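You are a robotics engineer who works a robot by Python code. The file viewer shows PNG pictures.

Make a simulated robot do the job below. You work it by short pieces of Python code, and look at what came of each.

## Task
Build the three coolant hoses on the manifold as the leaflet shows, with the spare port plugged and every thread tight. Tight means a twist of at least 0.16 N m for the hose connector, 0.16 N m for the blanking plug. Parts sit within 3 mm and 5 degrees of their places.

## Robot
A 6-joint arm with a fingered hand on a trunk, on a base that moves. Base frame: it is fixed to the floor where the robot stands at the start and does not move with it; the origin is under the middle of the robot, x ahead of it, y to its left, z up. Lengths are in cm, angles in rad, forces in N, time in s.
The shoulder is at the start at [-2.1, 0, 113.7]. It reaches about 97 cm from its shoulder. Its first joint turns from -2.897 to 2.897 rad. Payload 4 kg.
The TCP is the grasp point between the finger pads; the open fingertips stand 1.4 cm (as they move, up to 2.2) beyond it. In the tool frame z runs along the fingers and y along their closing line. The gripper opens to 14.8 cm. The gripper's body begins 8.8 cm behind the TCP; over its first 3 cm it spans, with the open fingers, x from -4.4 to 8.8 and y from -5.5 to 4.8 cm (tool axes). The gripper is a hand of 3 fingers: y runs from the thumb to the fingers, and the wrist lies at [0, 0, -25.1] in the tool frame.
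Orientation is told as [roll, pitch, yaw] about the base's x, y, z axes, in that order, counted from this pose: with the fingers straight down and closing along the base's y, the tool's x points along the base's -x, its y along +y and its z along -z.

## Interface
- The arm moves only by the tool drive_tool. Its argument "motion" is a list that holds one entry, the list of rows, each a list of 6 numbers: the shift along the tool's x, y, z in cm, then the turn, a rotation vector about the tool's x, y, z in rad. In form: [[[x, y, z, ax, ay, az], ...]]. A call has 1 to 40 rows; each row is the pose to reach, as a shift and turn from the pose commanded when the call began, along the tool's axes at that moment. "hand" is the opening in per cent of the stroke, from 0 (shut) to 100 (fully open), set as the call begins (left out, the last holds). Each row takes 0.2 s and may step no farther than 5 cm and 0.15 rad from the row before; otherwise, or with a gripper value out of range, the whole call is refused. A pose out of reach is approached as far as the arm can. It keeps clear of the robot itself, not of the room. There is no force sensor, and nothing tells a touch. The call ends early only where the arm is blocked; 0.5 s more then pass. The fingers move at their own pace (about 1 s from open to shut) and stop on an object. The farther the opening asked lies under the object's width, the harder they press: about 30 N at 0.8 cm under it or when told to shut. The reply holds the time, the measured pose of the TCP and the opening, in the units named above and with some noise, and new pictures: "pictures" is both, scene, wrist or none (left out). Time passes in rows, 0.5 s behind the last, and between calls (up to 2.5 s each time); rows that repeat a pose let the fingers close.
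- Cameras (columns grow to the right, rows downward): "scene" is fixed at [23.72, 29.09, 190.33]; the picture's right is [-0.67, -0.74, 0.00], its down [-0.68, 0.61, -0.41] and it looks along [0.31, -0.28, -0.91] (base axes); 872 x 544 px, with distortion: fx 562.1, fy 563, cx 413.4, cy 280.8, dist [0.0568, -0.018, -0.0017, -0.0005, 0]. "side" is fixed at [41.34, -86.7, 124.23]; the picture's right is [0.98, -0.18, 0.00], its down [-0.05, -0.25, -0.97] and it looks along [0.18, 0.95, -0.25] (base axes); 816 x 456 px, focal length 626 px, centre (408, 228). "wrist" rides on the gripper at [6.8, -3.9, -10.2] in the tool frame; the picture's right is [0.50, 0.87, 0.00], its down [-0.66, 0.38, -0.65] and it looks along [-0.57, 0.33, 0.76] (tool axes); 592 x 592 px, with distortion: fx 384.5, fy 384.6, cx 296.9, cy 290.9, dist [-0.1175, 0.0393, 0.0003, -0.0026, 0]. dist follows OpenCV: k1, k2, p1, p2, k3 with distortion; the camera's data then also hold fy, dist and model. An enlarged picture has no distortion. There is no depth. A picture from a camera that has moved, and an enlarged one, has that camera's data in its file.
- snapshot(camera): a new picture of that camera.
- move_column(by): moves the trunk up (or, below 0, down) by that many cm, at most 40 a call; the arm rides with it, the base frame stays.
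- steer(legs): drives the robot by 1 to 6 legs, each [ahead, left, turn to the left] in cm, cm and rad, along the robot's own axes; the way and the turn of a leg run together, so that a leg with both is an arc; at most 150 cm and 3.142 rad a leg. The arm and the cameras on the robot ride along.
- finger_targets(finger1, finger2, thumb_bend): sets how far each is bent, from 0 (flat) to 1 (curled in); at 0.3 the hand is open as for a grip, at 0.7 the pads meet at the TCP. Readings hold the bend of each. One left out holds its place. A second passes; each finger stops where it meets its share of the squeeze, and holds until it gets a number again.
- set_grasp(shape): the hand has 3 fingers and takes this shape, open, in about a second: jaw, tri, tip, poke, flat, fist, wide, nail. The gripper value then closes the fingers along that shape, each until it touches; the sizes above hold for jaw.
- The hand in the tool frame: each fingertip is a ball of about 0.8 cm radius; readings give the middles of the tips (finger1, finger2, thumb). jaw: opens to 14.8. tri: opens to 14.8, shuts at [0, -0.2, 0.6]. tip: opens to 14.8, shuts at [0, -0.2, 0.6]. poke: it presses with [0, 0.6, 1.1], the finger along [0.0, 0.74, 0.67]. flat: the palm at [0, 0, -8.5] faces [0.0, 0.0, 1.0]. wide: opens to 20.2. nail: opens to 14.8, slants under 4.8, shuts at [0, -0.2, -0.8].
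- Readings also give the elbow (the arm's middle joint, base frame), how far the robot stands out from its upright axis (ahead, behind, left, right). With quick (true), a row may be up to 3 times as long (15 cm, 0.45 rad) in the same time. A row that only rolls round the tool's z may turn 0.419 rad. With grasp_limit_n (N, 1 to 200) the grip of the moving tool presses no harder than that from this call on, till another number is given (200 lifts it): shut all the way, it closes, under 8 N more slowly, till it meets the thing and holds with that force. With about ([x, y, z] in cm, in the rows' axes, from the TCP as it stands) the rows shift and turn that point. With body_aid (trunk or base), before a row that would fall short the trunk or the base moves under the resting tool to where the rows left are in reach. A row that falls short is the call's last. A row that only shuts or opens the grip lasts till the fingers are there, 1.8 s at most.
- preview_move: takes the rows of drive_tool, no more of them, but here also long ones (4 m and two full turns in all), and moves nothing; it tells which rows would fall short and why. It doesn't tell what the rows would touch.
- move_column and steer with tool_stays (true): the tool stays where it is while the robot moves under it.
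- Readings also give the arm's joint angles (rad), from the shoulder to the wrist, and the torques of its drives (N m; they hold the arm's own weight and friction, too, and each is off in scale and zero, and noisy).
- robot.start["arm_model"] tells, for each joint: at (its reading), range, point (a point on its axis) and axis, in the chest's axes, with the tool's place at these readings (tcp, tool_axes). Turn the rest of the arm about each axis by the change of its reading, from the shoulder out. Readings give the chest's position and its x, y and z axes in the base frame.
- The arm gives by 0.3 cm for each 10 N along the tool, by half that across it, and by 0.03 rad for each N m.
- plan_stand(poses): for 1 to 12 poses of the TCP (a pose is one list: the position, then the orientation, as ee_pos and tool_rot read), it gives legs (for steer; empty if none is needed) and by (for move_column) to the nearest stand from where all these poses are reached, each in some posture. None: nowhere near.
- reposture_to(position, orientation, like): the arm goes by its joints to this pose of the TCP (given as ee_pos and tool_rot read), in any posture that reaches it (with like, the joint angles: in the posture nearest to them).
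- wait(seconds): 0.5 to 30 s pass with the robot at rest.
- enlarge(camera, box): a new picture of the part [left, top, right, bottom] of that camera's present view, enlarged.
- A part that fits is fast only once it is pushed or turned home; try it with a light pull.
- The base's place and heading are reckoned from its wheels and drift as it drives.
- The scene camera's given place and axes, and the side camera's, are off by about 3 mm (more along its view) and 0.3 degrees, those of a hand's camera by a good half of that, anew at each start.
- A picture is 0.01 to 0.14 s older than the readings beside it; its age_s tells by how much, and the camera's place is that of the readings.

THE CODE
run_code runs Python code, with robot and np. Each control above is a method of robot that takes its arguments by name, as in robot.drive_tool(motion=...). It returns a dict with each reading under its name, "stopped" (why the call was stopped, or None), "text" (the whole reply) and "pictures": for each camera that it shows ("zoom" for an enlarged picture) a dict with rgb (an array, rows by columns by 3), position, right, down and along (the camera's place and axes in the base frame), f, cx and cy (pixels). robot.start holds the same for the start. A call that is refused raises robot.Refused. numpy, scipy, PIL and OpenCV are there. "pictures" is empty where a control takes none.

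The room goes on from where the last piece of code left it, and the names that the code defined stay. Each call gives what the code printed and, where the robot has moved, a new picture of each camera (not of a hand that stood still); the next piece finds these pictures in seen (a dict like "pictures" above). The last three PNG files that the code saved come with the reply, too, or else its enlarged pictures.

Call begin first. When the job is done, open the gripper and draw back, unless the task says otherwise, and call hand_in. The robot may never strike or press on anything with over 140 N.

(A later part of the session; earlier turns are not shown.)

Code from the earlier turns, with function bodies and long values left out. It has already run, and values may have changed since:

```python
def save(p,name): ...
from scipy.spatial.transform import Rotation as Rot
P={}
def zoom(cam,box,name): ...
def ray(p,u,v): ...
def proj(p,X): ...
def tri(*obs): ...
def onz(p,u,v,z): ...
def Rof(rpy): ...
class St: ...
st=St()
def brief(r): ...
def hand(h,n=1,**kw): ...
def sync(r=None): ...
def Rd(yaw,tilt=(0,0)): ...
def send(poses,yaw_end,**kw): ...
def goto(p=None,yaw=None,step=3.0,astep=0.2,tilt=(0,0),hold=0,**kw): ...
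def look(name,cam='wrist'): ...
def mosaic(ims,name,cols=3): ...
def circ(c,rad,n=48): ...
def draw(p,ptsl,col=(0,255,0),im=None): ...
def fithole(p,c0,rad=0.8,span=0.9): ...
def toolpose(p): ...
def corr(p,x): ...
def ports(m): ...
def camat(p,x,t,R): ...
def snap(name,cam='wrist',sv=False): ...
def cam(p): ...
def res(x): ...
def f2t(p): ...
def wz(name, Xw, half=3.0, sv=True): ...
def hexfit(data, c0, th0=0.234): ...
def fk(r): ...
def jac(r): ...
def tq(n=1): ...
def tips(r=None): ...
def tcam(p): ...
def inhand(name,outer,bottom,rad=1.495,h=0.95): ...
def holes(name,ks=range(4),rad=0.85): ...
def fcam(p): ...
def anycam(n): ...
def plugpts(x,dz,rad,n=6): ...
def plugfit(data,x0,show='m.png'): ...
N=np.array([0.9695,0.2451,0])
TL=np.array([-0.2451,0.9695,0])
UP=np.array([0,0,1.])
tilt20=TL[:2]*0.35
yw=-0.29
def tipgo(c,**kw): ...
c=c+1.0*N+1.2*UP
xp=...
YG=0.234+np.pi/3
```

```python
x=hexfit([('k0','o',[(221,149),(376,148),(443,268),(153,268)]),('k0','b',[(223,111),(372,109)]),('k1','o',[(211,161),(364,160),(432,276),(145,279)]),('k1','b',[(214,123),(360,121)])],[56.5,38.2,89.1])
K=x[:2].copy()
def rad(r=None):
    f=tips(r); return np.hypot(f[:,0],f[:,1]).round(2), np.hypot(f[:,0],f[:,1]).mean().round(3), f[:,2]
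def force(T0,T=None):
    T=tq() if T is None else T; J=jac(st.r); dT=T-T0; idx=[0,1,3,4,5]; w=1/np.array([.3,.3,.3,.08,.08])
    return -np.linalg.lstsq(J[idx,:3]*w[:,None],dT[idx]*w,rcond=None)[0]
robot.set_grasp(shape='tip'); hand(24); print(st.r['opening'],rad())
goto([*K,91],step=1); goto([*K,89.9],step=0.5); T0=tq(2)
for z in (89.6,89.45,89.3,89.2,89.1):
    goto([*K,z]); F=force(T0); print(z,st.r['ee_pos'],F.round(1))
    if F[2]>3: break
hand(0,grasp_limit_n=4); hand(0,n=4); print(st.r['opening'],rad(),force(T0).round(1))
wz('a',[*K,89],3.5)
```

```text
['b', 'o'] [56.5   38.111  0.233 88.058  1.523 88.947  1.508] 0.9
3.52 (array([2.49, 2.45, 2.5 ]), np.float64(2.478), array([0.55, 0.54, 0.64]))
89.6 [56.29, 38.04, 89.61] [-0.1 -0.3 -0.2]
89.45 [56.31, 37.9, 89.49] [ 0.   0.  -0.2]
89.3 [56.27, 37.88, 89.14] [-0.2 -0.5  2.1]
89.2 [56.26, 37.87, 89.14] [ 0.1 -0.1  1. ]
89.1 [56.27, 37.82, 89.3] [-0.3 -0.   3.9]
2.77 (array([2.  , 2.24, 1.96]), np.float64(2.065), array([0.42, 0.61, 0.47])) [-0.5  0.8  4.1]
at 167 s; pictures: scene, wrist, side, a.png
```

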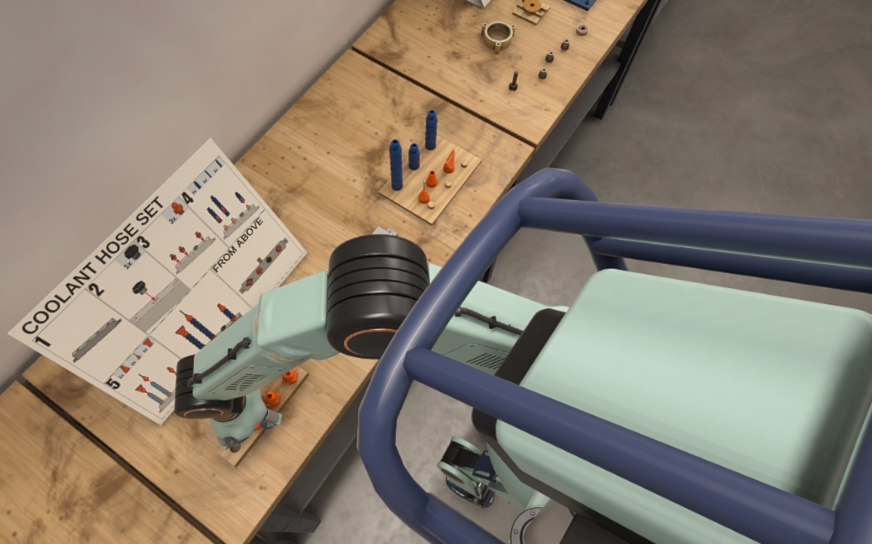

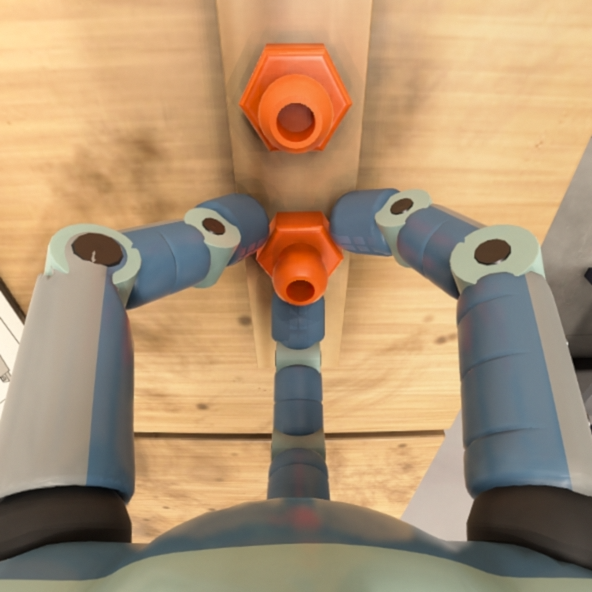

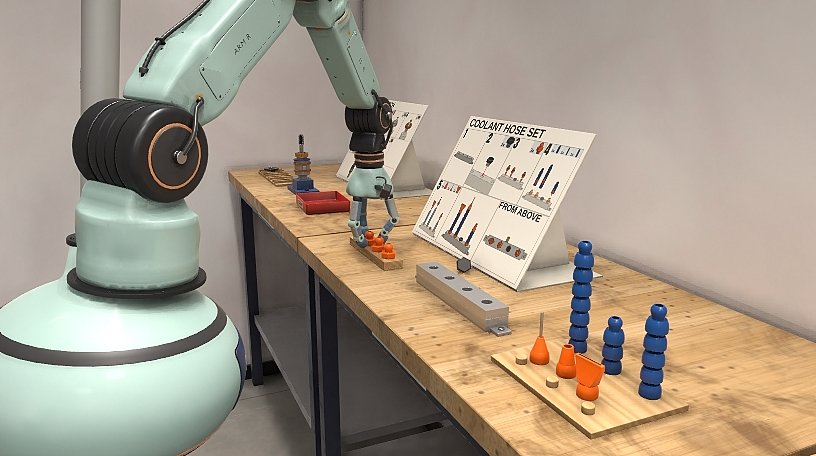

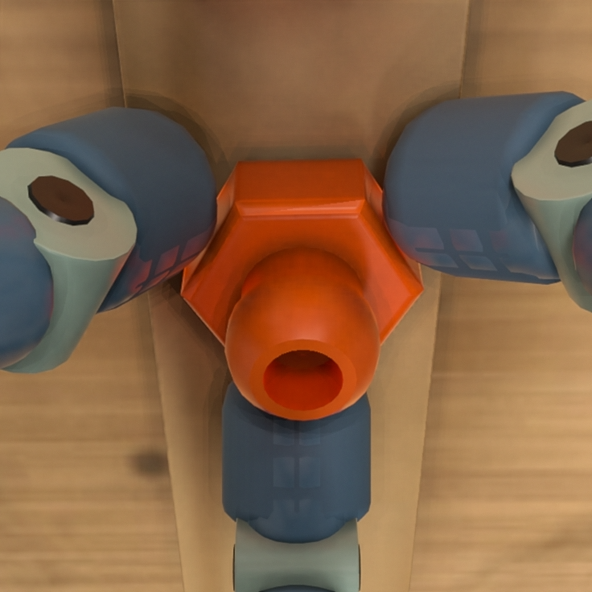

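```python
inhand('a',[(233,199),(367,198),(424,289),(180,293)],[(237,162),(362,159)])
hand(25); goto([*K,89.7],step=0.3); goto(yaw=YG-np.pi/6,astep=0.15); goto([*K,89.4],step=0.2); goto([*K,89.15],step=0.15); print(force(T0).round(1),st.r['opening'],rad())
hand(0,grasp_limit_n=4); hand(0,n=4); print(st.r['opening'],rad(),force(T0).round(1))
wz('b',[*K,89],3.5)
hand(0,grasp_limit_n=10,n=8); print(st.r['opening'],rad(),force(T0).round(1))
wz('c',[*K,89],3.5)
```

```text
in hand [-0.02   0.097  0.328 -0.023 -0.029 -0.018] 1.1
[0.9 0.3 2.3] 3.65 (array([2.63, 2.66, 2.56]), np.float64(2.617), array([0.59, 0.62, 0.61]))
2.13 (array([2.01, 1.87, 1.77]), np.float64(1.885), array([0.67, 0.63, 0.54])) [-1.4 -0.4  3.6]
2.15 (array([1.96, 1.73, 1.77]), np.float64(1.819), array([0.67, 0.39, 0.54])) [-1.5 -0.3  3.3]
at 176 s; pictures: scene, wrist, side, b.png, c.png
```

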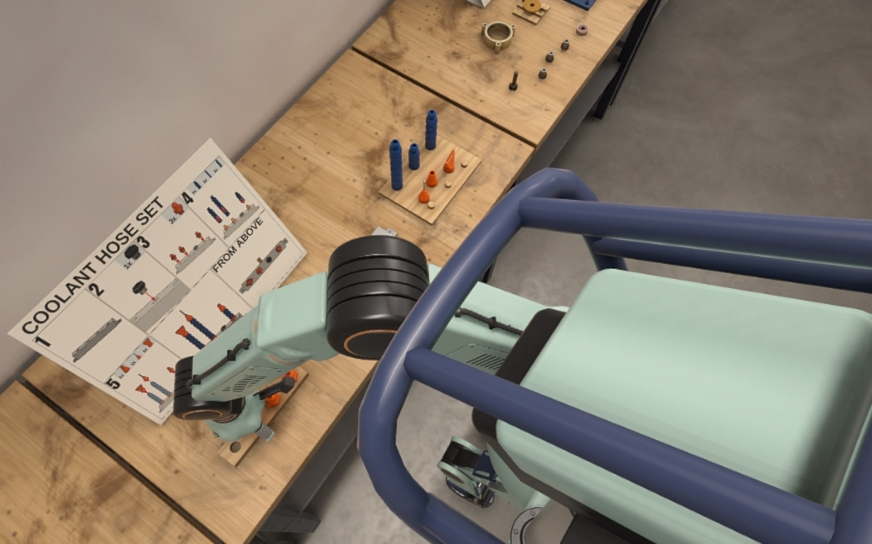

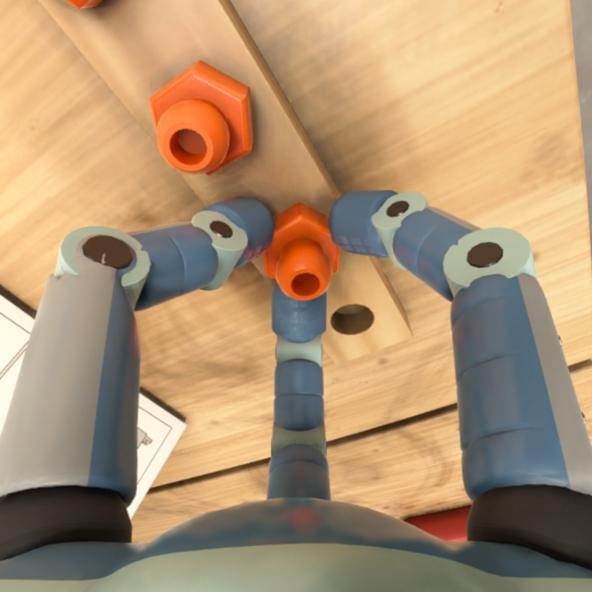

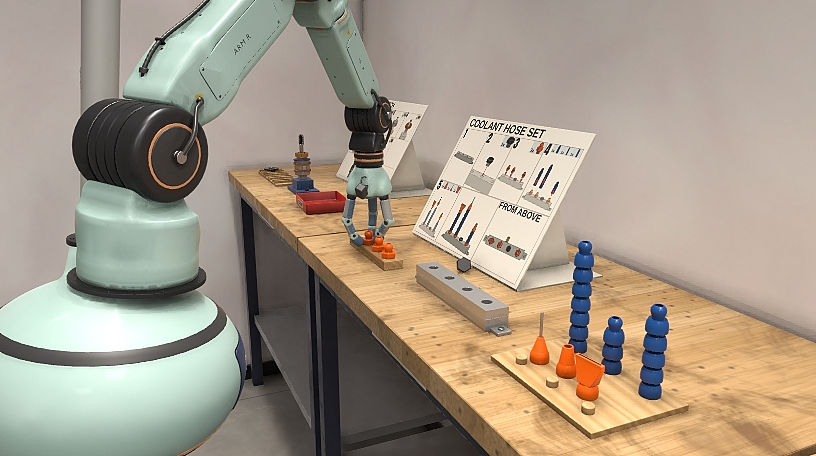

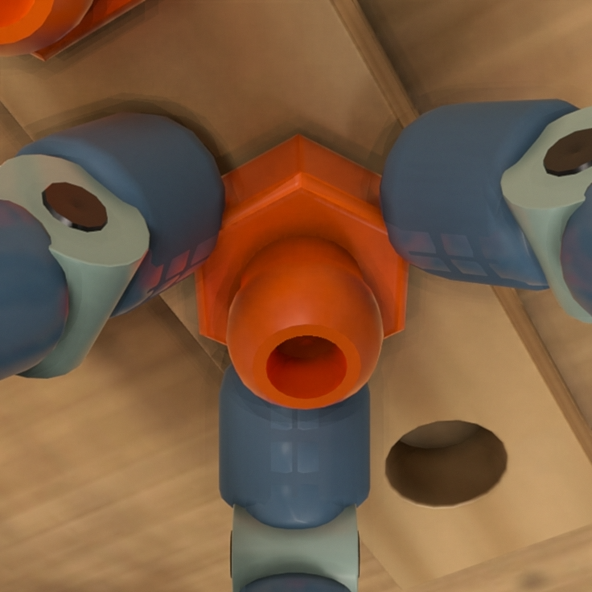

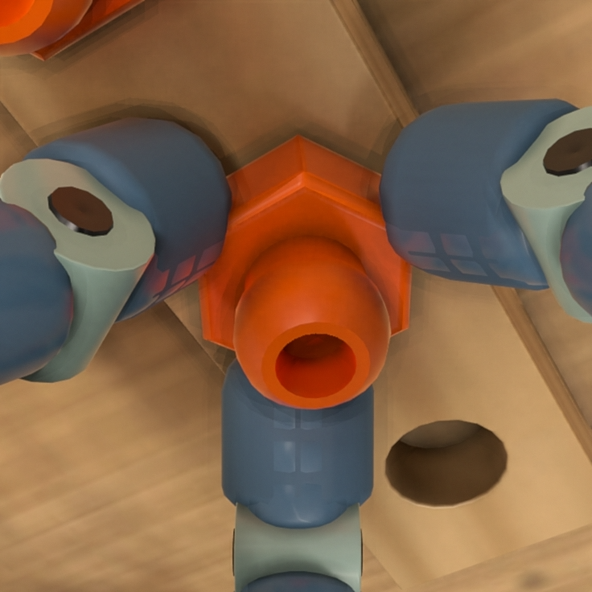

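```python
hand(25); goto([*K,89.6],step=0.3); goto([*K,89.2],step=0.15)
hand(0,grasp_limit_n=8); hand(0,n=4); print(st.r['opening'],rad(),force(T0).round(1))
goto([*K,89.75],step=0.15); wz('a',st.p-[0,0,0.4],3.5); print(st.r['opening'],rad(),force(T0).round(1))
st.r=robot.wait(seconds=12); wz('b',st.p-[0,0,0.4],3.5); print(st.r['opening'],rad(),force(T0).round(1))
zoom('side',[345,215,400,255],'c')
```

```text
2.34 (array([1.91, 1.83, 1.83]), np.float64(1.858), array([0.53, 0.43, 0.52])) [1.1 0.7 2.5]
2.43 (array([1.84, 1.83, 1.9 ]), np.float64(1.857), array([0.5 , 0.43, 0.46])) [ 0.4  0.3 -1.5]
2.43 (array([1.99, 1.83, 1.86]), np.float64(1.894), array([0.5 , 0.43, 0.59])) [ 0.1  0.1 -0.6]
at 194 s; pictures: scene, wrist, side, a.png, b.png, c.png
```

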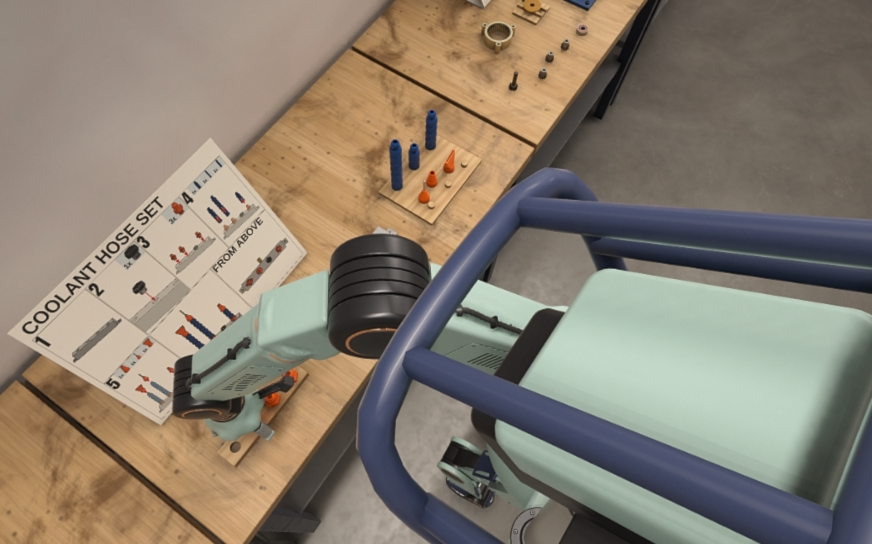

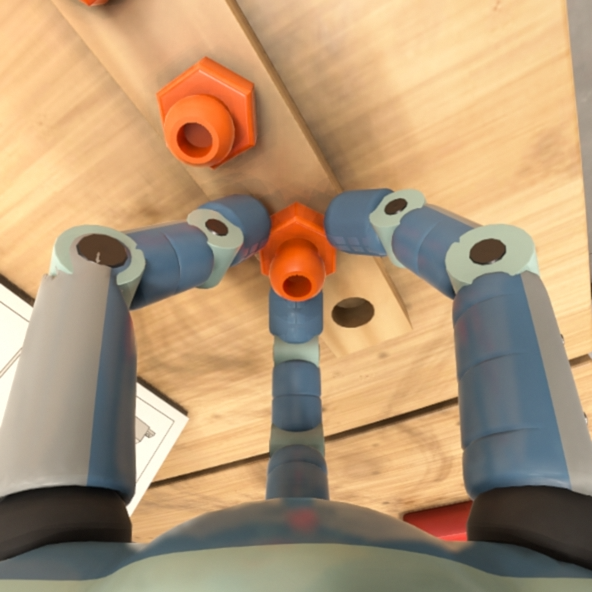

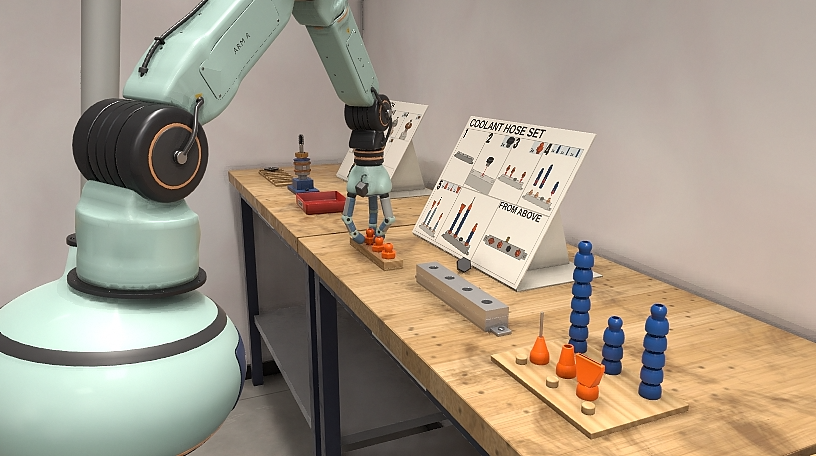

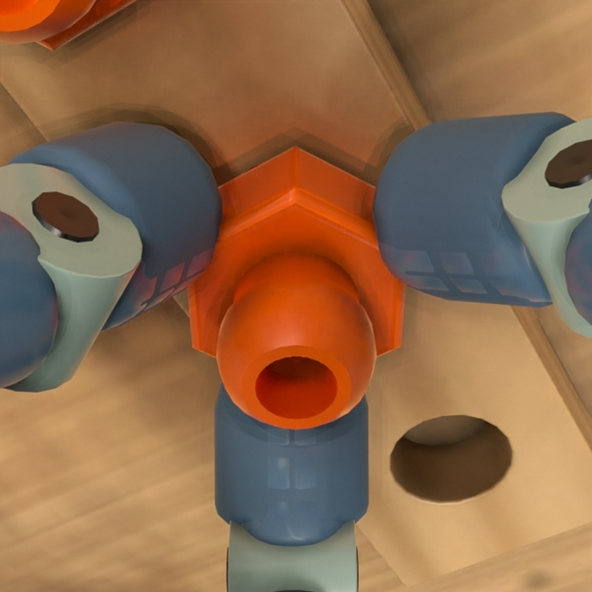

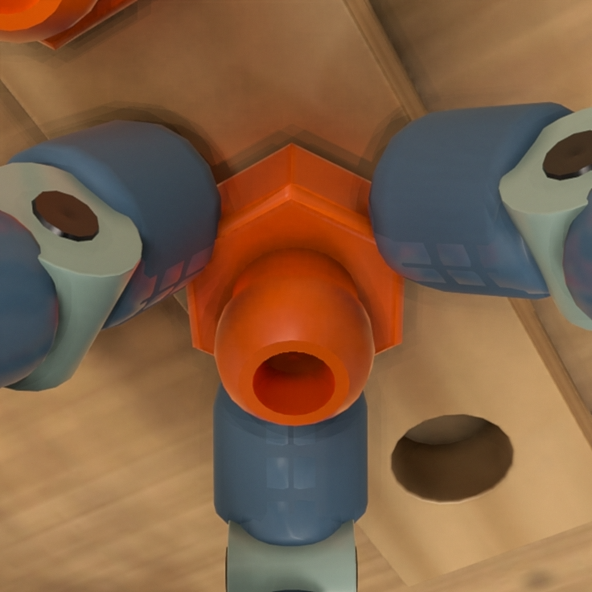

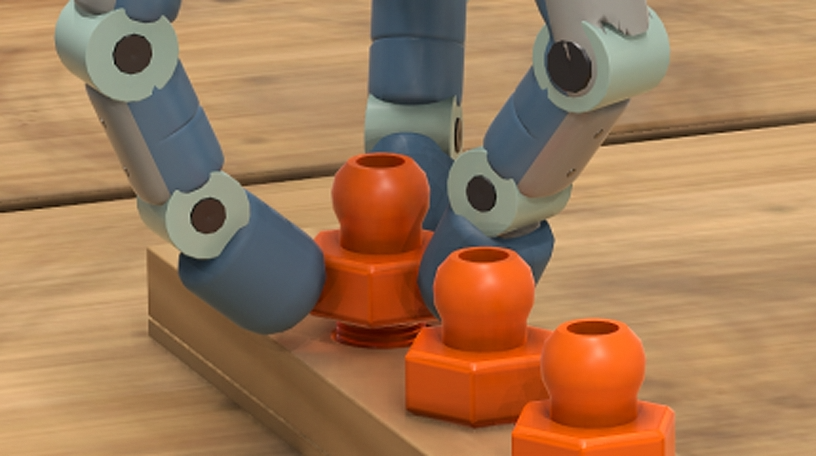

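```python
goto([*K,89.25],step=0.15); hand(25); goto([*K,92],step=0.7); wz('k',[*K,89],3.5,sv=False)
goto([*K,97]); hand(29,grasp_limit_n=3)
goto([72.0,22.2,97],yaw=0.94); goto([72.0,22.2,92],step=1.5,hold=2); print(brief(st.r),rad())
wz('a',[72.2,22.1,87.5],4); zoom('side',[435,225,515,285],'c')
```

```text
t=202.1 pos=[71.86, 22.01, 92.01] rot=[0.0, 0.0, 0.942] open=4.18 q=[-0.232, 0.623, 0.0, 1.611, -0.04, 0.791, -2.004] tq=[-1.32, -21.18, -0.21, -5.74, 0.05, -0.14, -0.1] stop=None (array([2.87, 2.93, 2.91]), np.float64(2.904), array([0.63, 0.6 , 0.59]))
at 202 s; pictures: scene, wrist, side, a.png, c.png
```

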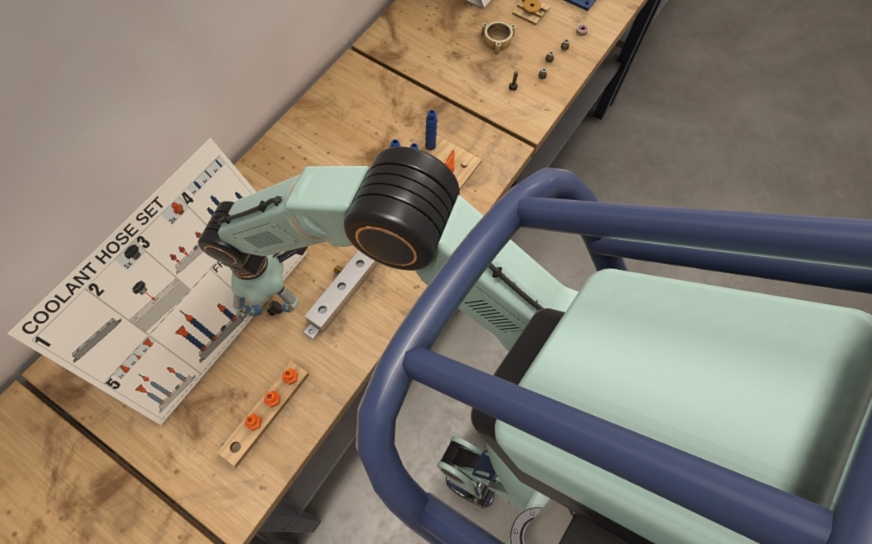

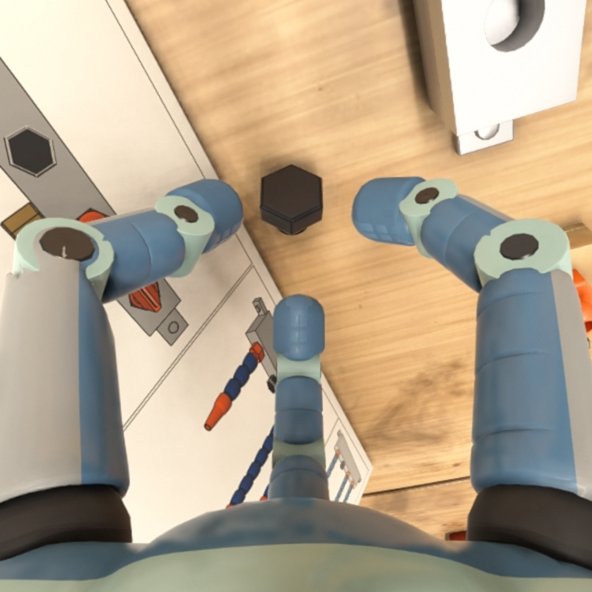

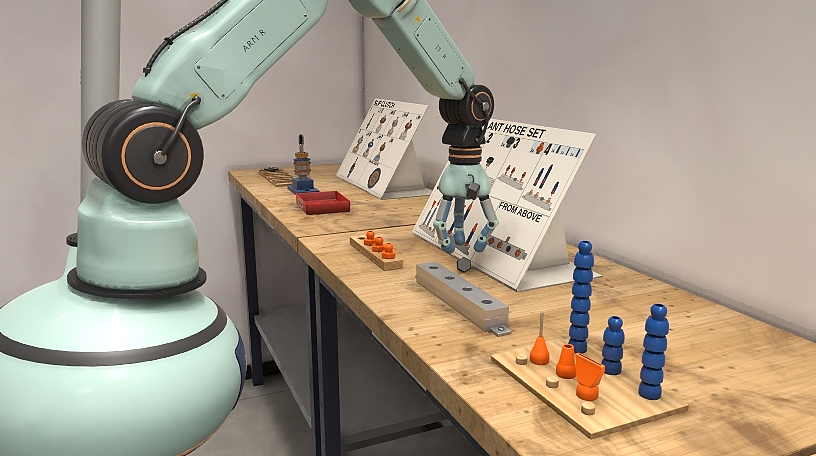

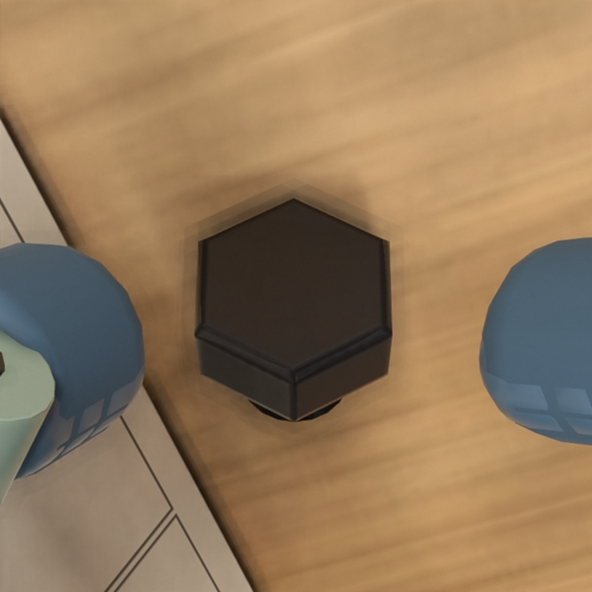

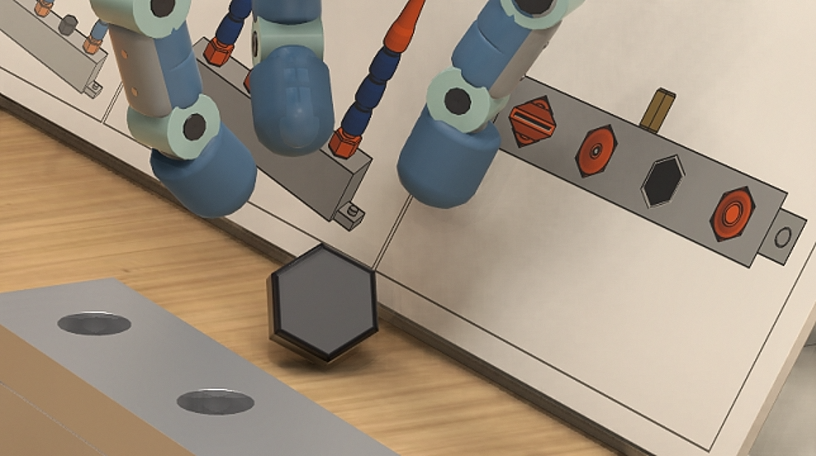

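```python
xp=plugfit([('a_old',.48,[(224,106),(266,157),(257,274),(206,323),(163,259),(171,163)]),('a_old',-.48,[(280,113),(329,165),(322,275),(266,325)]),
 ('a',.48,[(195,334),(293,382),(392,334),(389,241),(199,241)]),('a',-.48,[(201,374),(294,421),(388,375)])],[72.3,22.5,87.4,-1.65,0.48,0.52])
c=np.array([xp[0]-0.15,xp[1]+0.1]); print(c)
goto([*c,90.5],step=0.7); T0=tq(2)
for z in (89.8,89.3,88.9,88.5,88.2,88.0):
    goto([*c,z],step=0.4); F=force(T0); print(z,st.r['ee_pos'],F.round(1))
    if np.linalg.norm(F)>2.5: break
wz('a',[72.2,22.1,87.5],4); zoom('side',[435,225,515,285],'c')
```

```text
[72.218 22.099 87.61  -1.671  0.471  0.512] 1.8
[72.06806273 22.19947654]
89.8 [71.97, 22.2, 89.79] [-0.1 -0.2  0.2]
89.3 [72.03, 22.09, 89.44] [-0.3 -0.3  0.9]
88.9 [72.05, 22.16, 89.06] [-0.2 -0.4  0.7]
88.5 [71.94, 22.18, 88.52] [-0.  -0.1  0.4]
88.2 [71.98, 22.19, 88.04] [ 0.1 -0.3 -0.2]
88.0 [71.76, 22.03, 87.85] [-0.1 -0.1 -0.1]
at 208 s; pictures: scene, wrist, side, m.png, a.png, c.png
```

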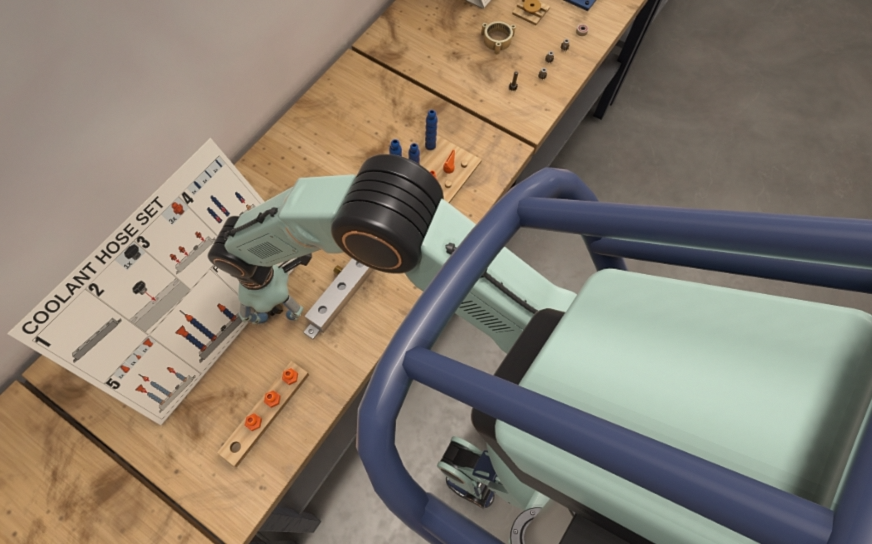

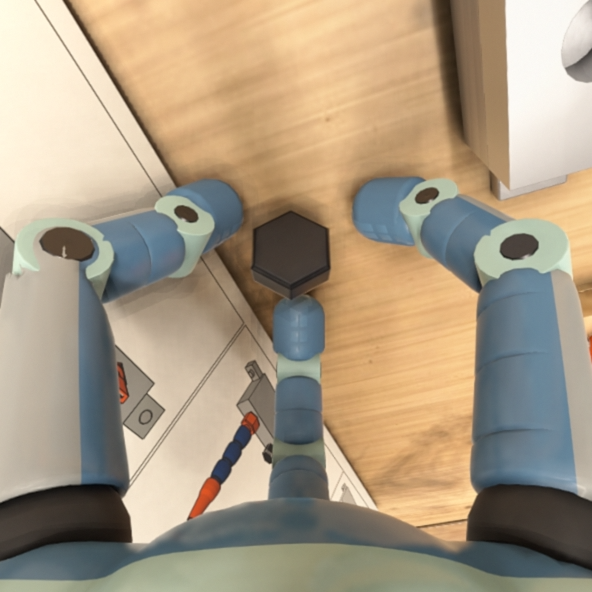

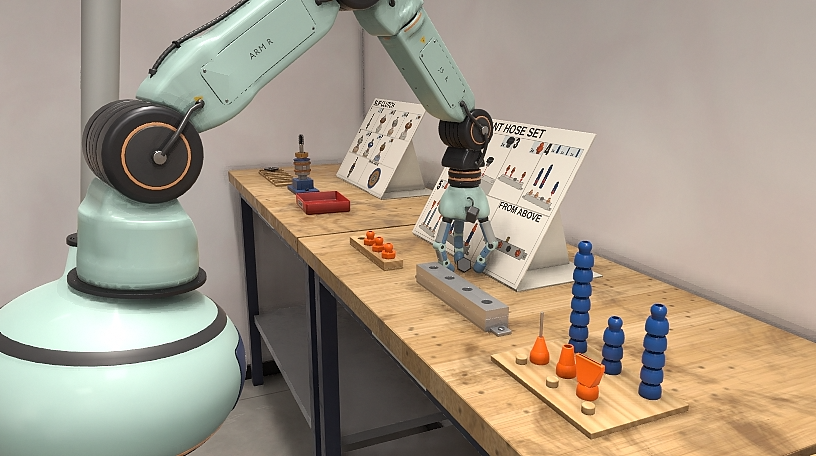

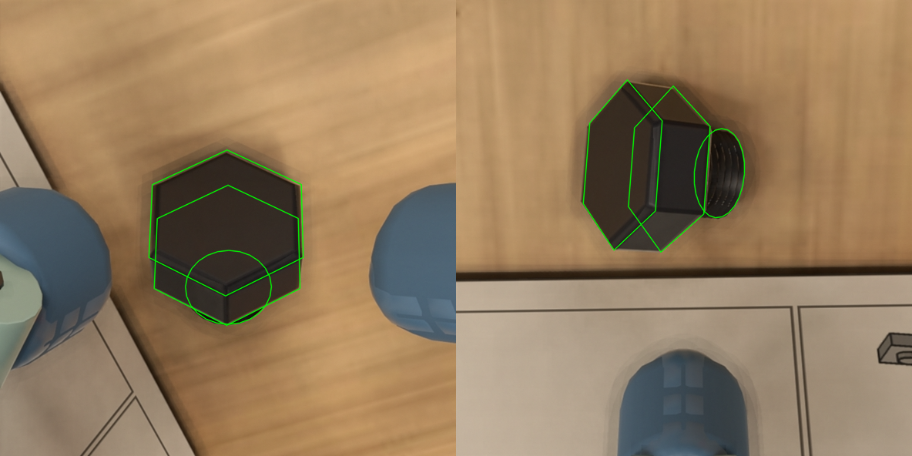

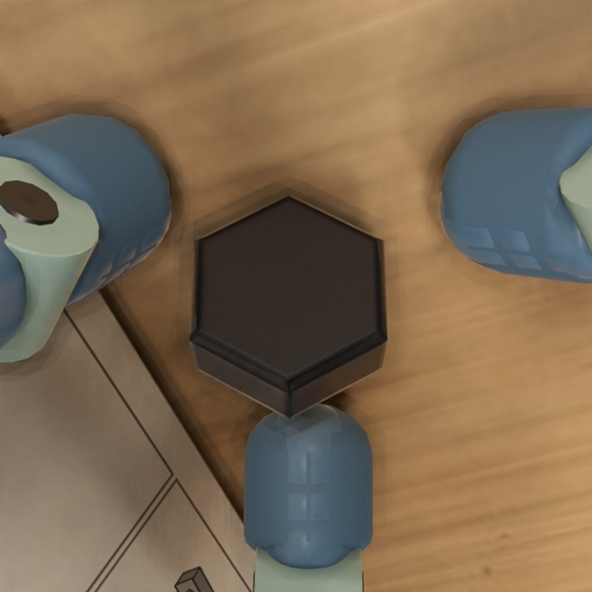

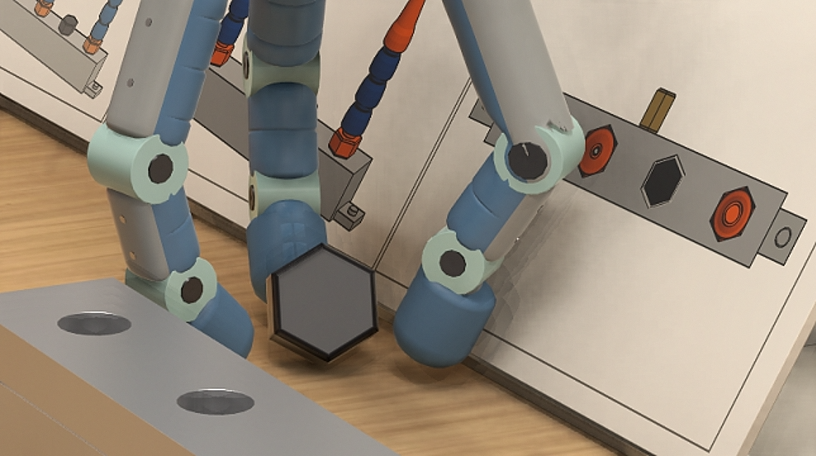

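```python
goto([c[0]+0.15,c[1],87.95]); hand(0,grasp_limit_n=3); hand(0,n=3); print(st.r['opening'],rad(),force(T0).round(1))
wz('a',[72.2,22.1,87.5],4); zoom('side',[435,225,515,285],'c')
```

```text
2.6 (array([2.15, 2.32, 1.97]), np.float64(2.15), array([0.65, 0.56, 0.55])) [ 0.2  0.  -0.4]
at 210 s; pictures: scene, wrist, side, a.png, c.png
```

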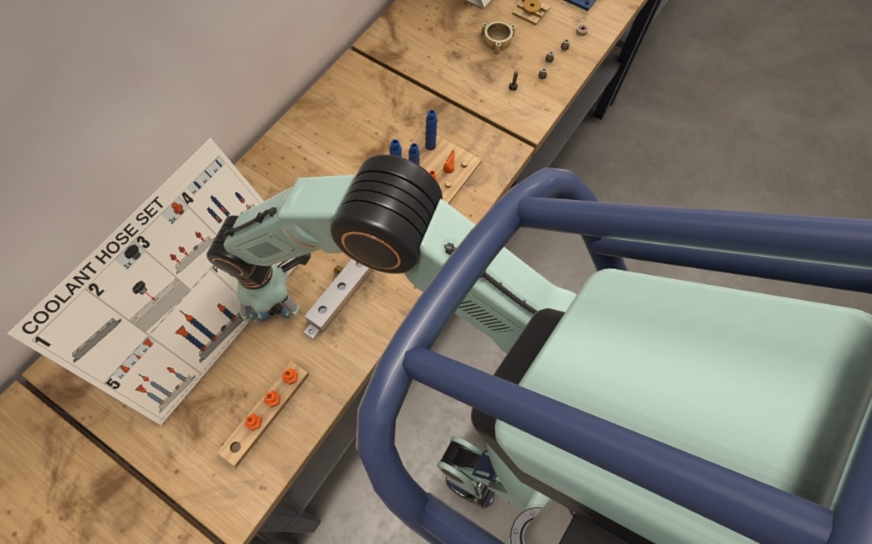

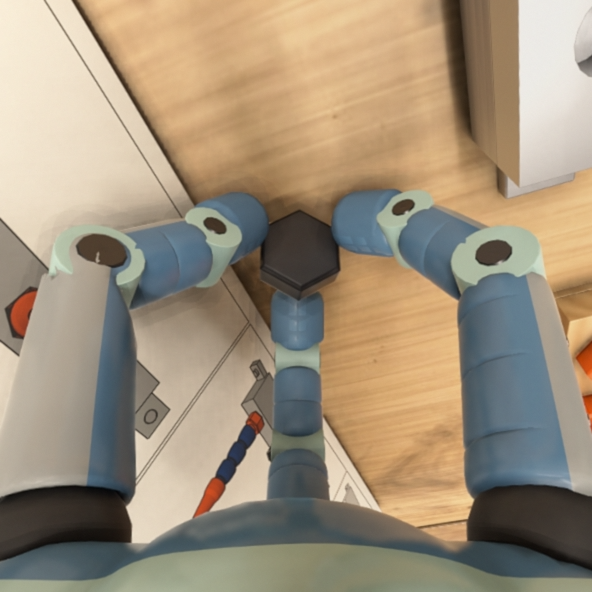

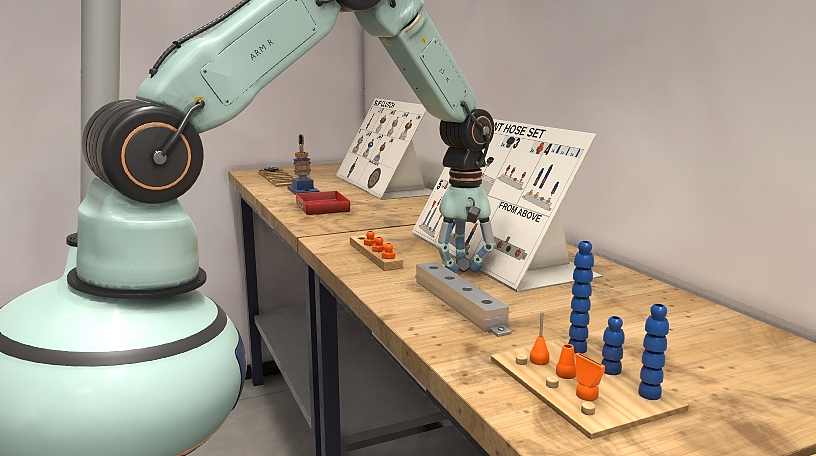

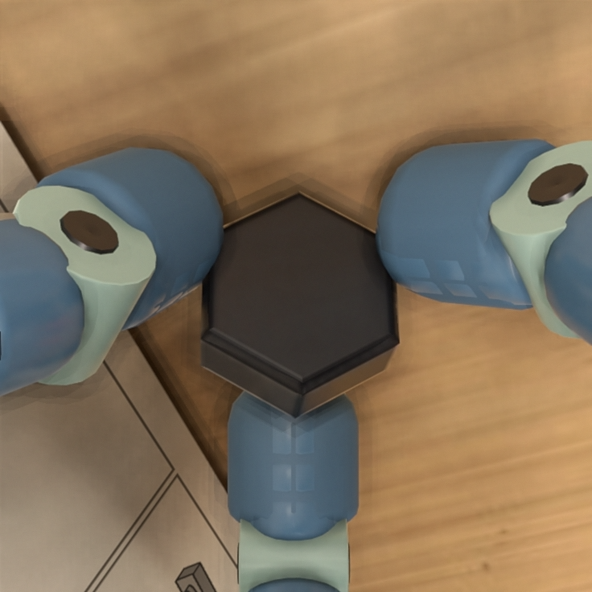

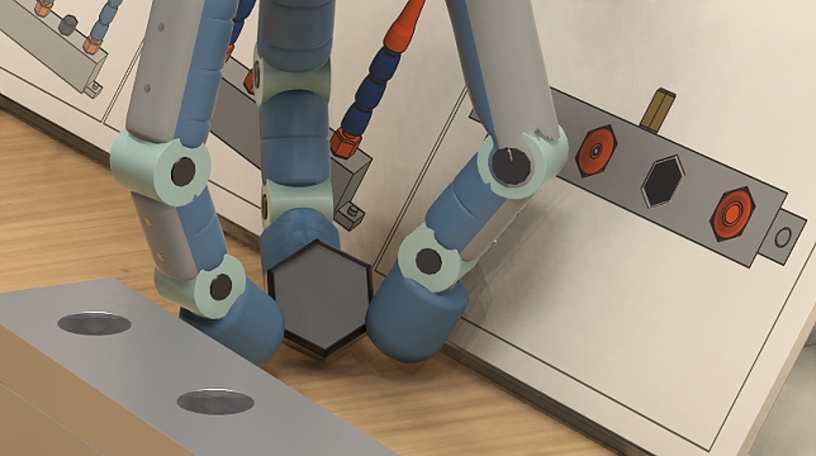

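```python
tg=72.6*N+11*TL
goto([st.p[0]-0.8,st.p[1]+0.8,88.0],step=0.4); goto([tg[0],tg[1],88.0],yaw=0.94+0.33,step=0.8); print(st.r['opening'],rad())
goto([tg[0],tg[1],87.88]); wz('b',[tg[0],tg[1],87.5],4)
hand(22); hand(30); goto([tg[0],tg[1],92],step=1,hold=2)
wz('a',[tg[0],tg[1],87.5],4); 
goto(yaw=-0.3,astep=0.3,hold=2); wz('d',[tg[0],tg[1],87.5],4)
```

```text
2.59 (array([2.18, 2.32, 1.97]), np.float64(2.16), array([0.62, 0.56, 0.55]))
at 219 s; pictures: scene, wrist, side, b.png, a.png, d.png
```

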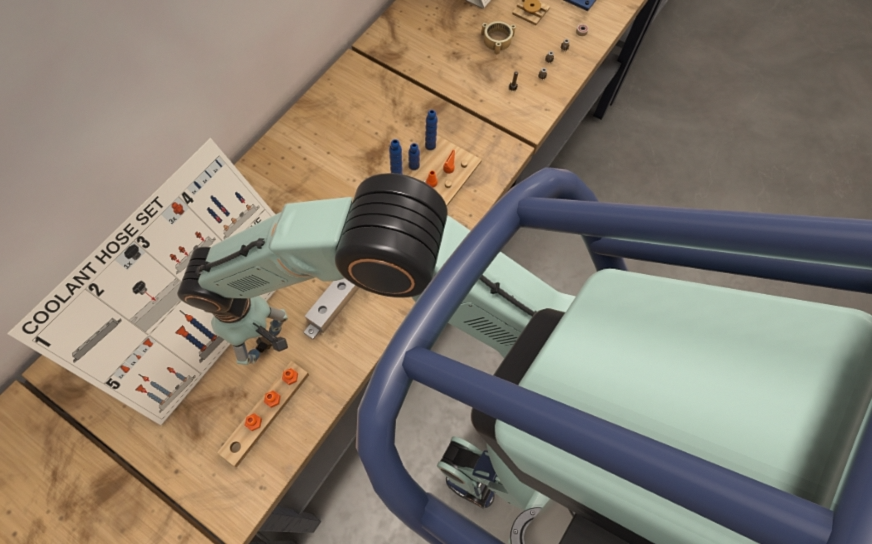

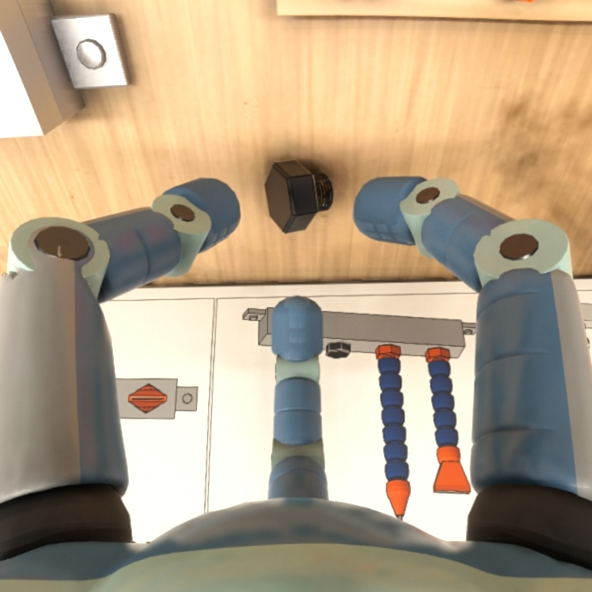

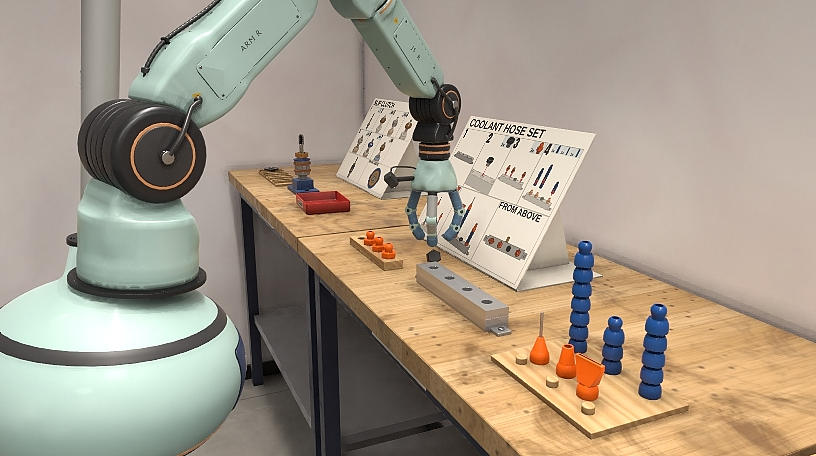

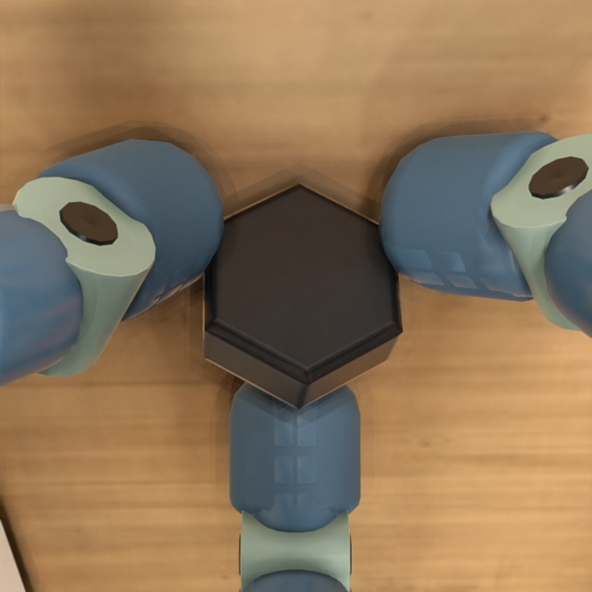

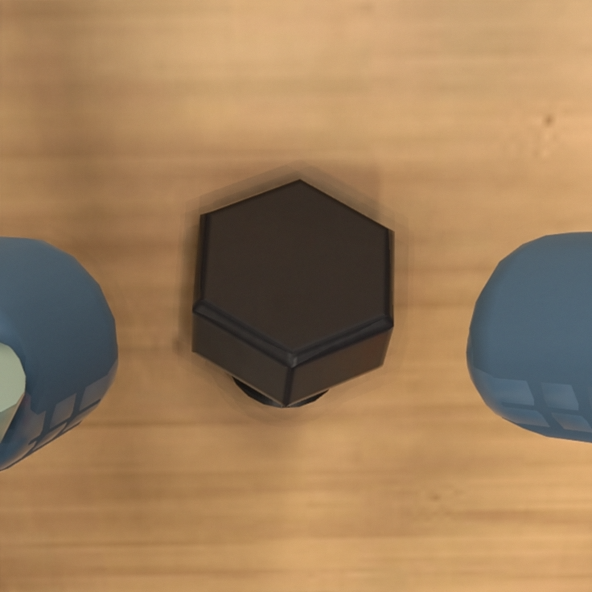

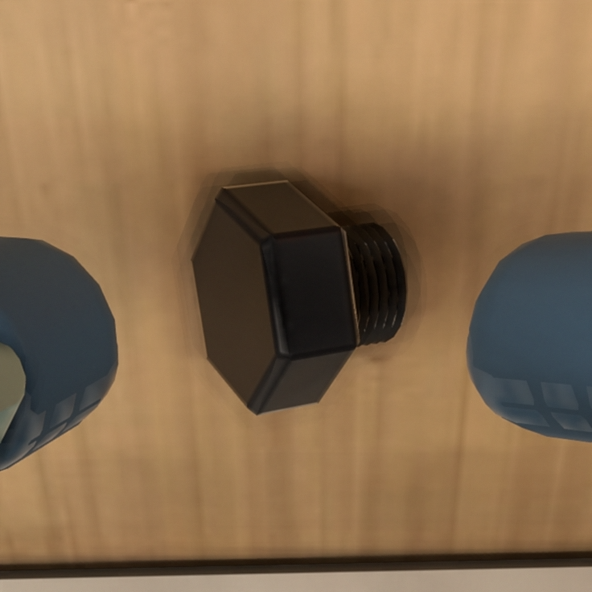

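```python
xp=plugfit([('d',.48,[(222,187),(273,234),(289,357),(258,414),(192,260)]),('d',-.48,[(287,181),(341,227),(357,347),(319,402)]),
 ('a',.48,[(193,310),(292,367),(394,325),(394,231),(201,215)]),('a',-.48,[(193,350),(286,406),(383,364)])],[67.6,28.3,87.5,-1.25,0.48,0.52])
az,el=xp[3],xp[4]
A_=np.array([np.cos(az)*np.cos(el),np.sin(az)*np.cos(el),np.sin(el)]); V_=np.array([-np.sin(az),np.cos(az),0]); E_=np.cross(A_,V_)
tau=np.radians(55); ywp=az+np.pi-np.radians(150); tlt=V_[:2]*tau; Rg=Rd(ywp,tlt); print(ywp,Rg.round(2),A_,E_)
def gp(e0,a0=0): return xp[:3]+a0*A_+e0*E_-Rg@np.array([0,0,0.55])
def prev(poses):
    rows=[[*map(float,st.R.T@(p-st.p)),*map(float,Rot.from_matrix(st.R.T@R).as_rotvec())] for p,R in poses]
    print(robot.preview_move(motion=[rows])['text'])
prev([(st.p+[0,0,3],Rd(ywp)),(gp(7),Rg),(gp(0.7),Rg)])
```

```text
[67.708 28.2   87.473 -1.443  0.482  0.534] 3.0
-0.9195356607720588 [[-0.56  0.82 -0.1 ]
 [ 0.43  0.39  0.81]
 [ 0.71  0.41 -0.57]] [ 0.11278125 -0.8786326   0.46398831] [-0.05907286  0.4602125   0.88584132]
every row is in reach
fingertips at the last pose, as now bent (base frame): [[67.4, 30.2, 90.5], [70.3, 27.9, 86.8], [65.1, 27.3, 86.8]]
at 219 s; pictures: scene, wrist, side, m.png
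```

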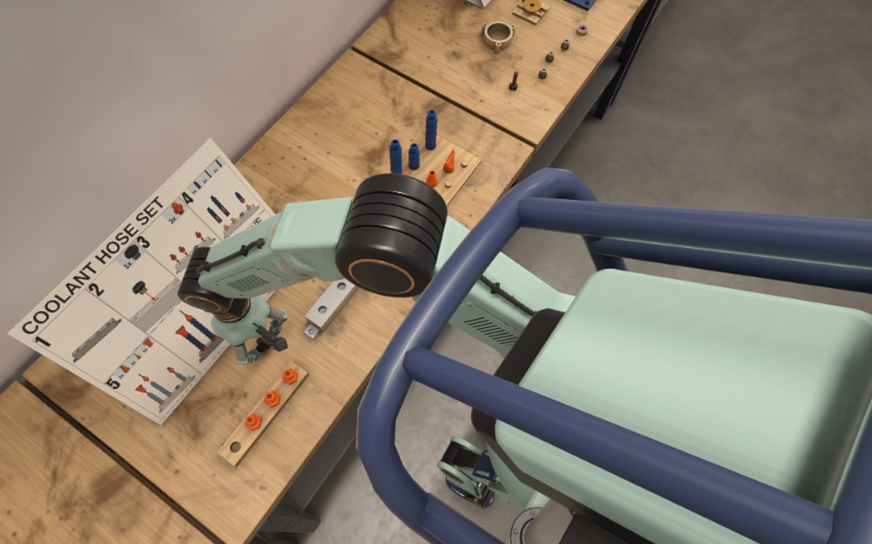

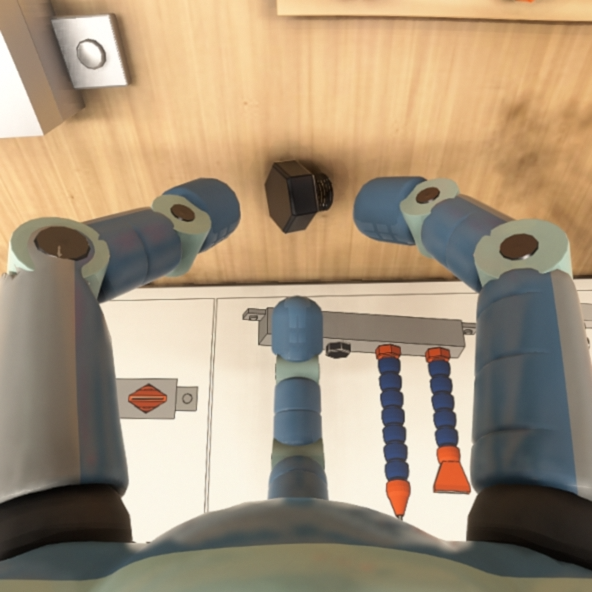

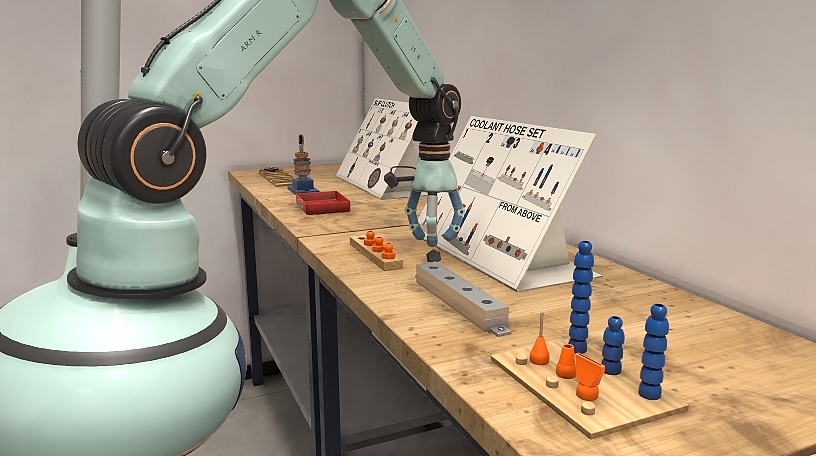

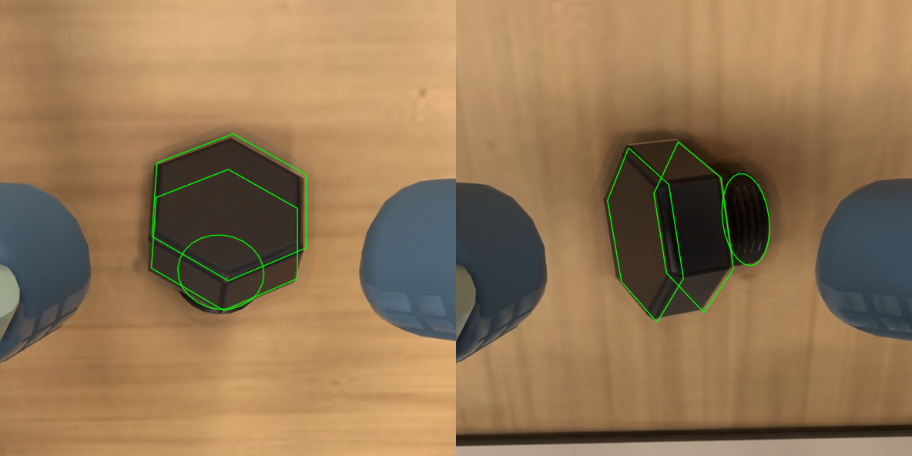

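```python
P['d0']=P['d'];P['a0']=P['a']
goto(st.p+[0,0,3],yaw=ywp); goto(gp(8),yaw=ywp,tilt=tlt,astep=0.1); hand(28); goto(gp(4),yaw=ywp,tilt=tlt,step=1,hold=2); print(brief(st.r),rad())
wz('a',xp[:3],4); zoom('scene',[190,270,330,380],'b')
```

```text
t=225.0 pos=[67.58, 29.46, 91.4] rot=[0.62, 0.79, -0.655] open=4.06 q=[-0.009, 0.735, 0.0, 1.847, 1.395, 0.972, -1.557] tq=[-1.4, -21.0, -0.18, -4.09, 0.4, 0.49, 0.01] stop=None (array([2.76, 2.77, 2.95]), np.float64(2.825), array([0.58, 0.64, 0.59]))
at 225 s; pictures: scene, wrist, side, a.png, b.png
```

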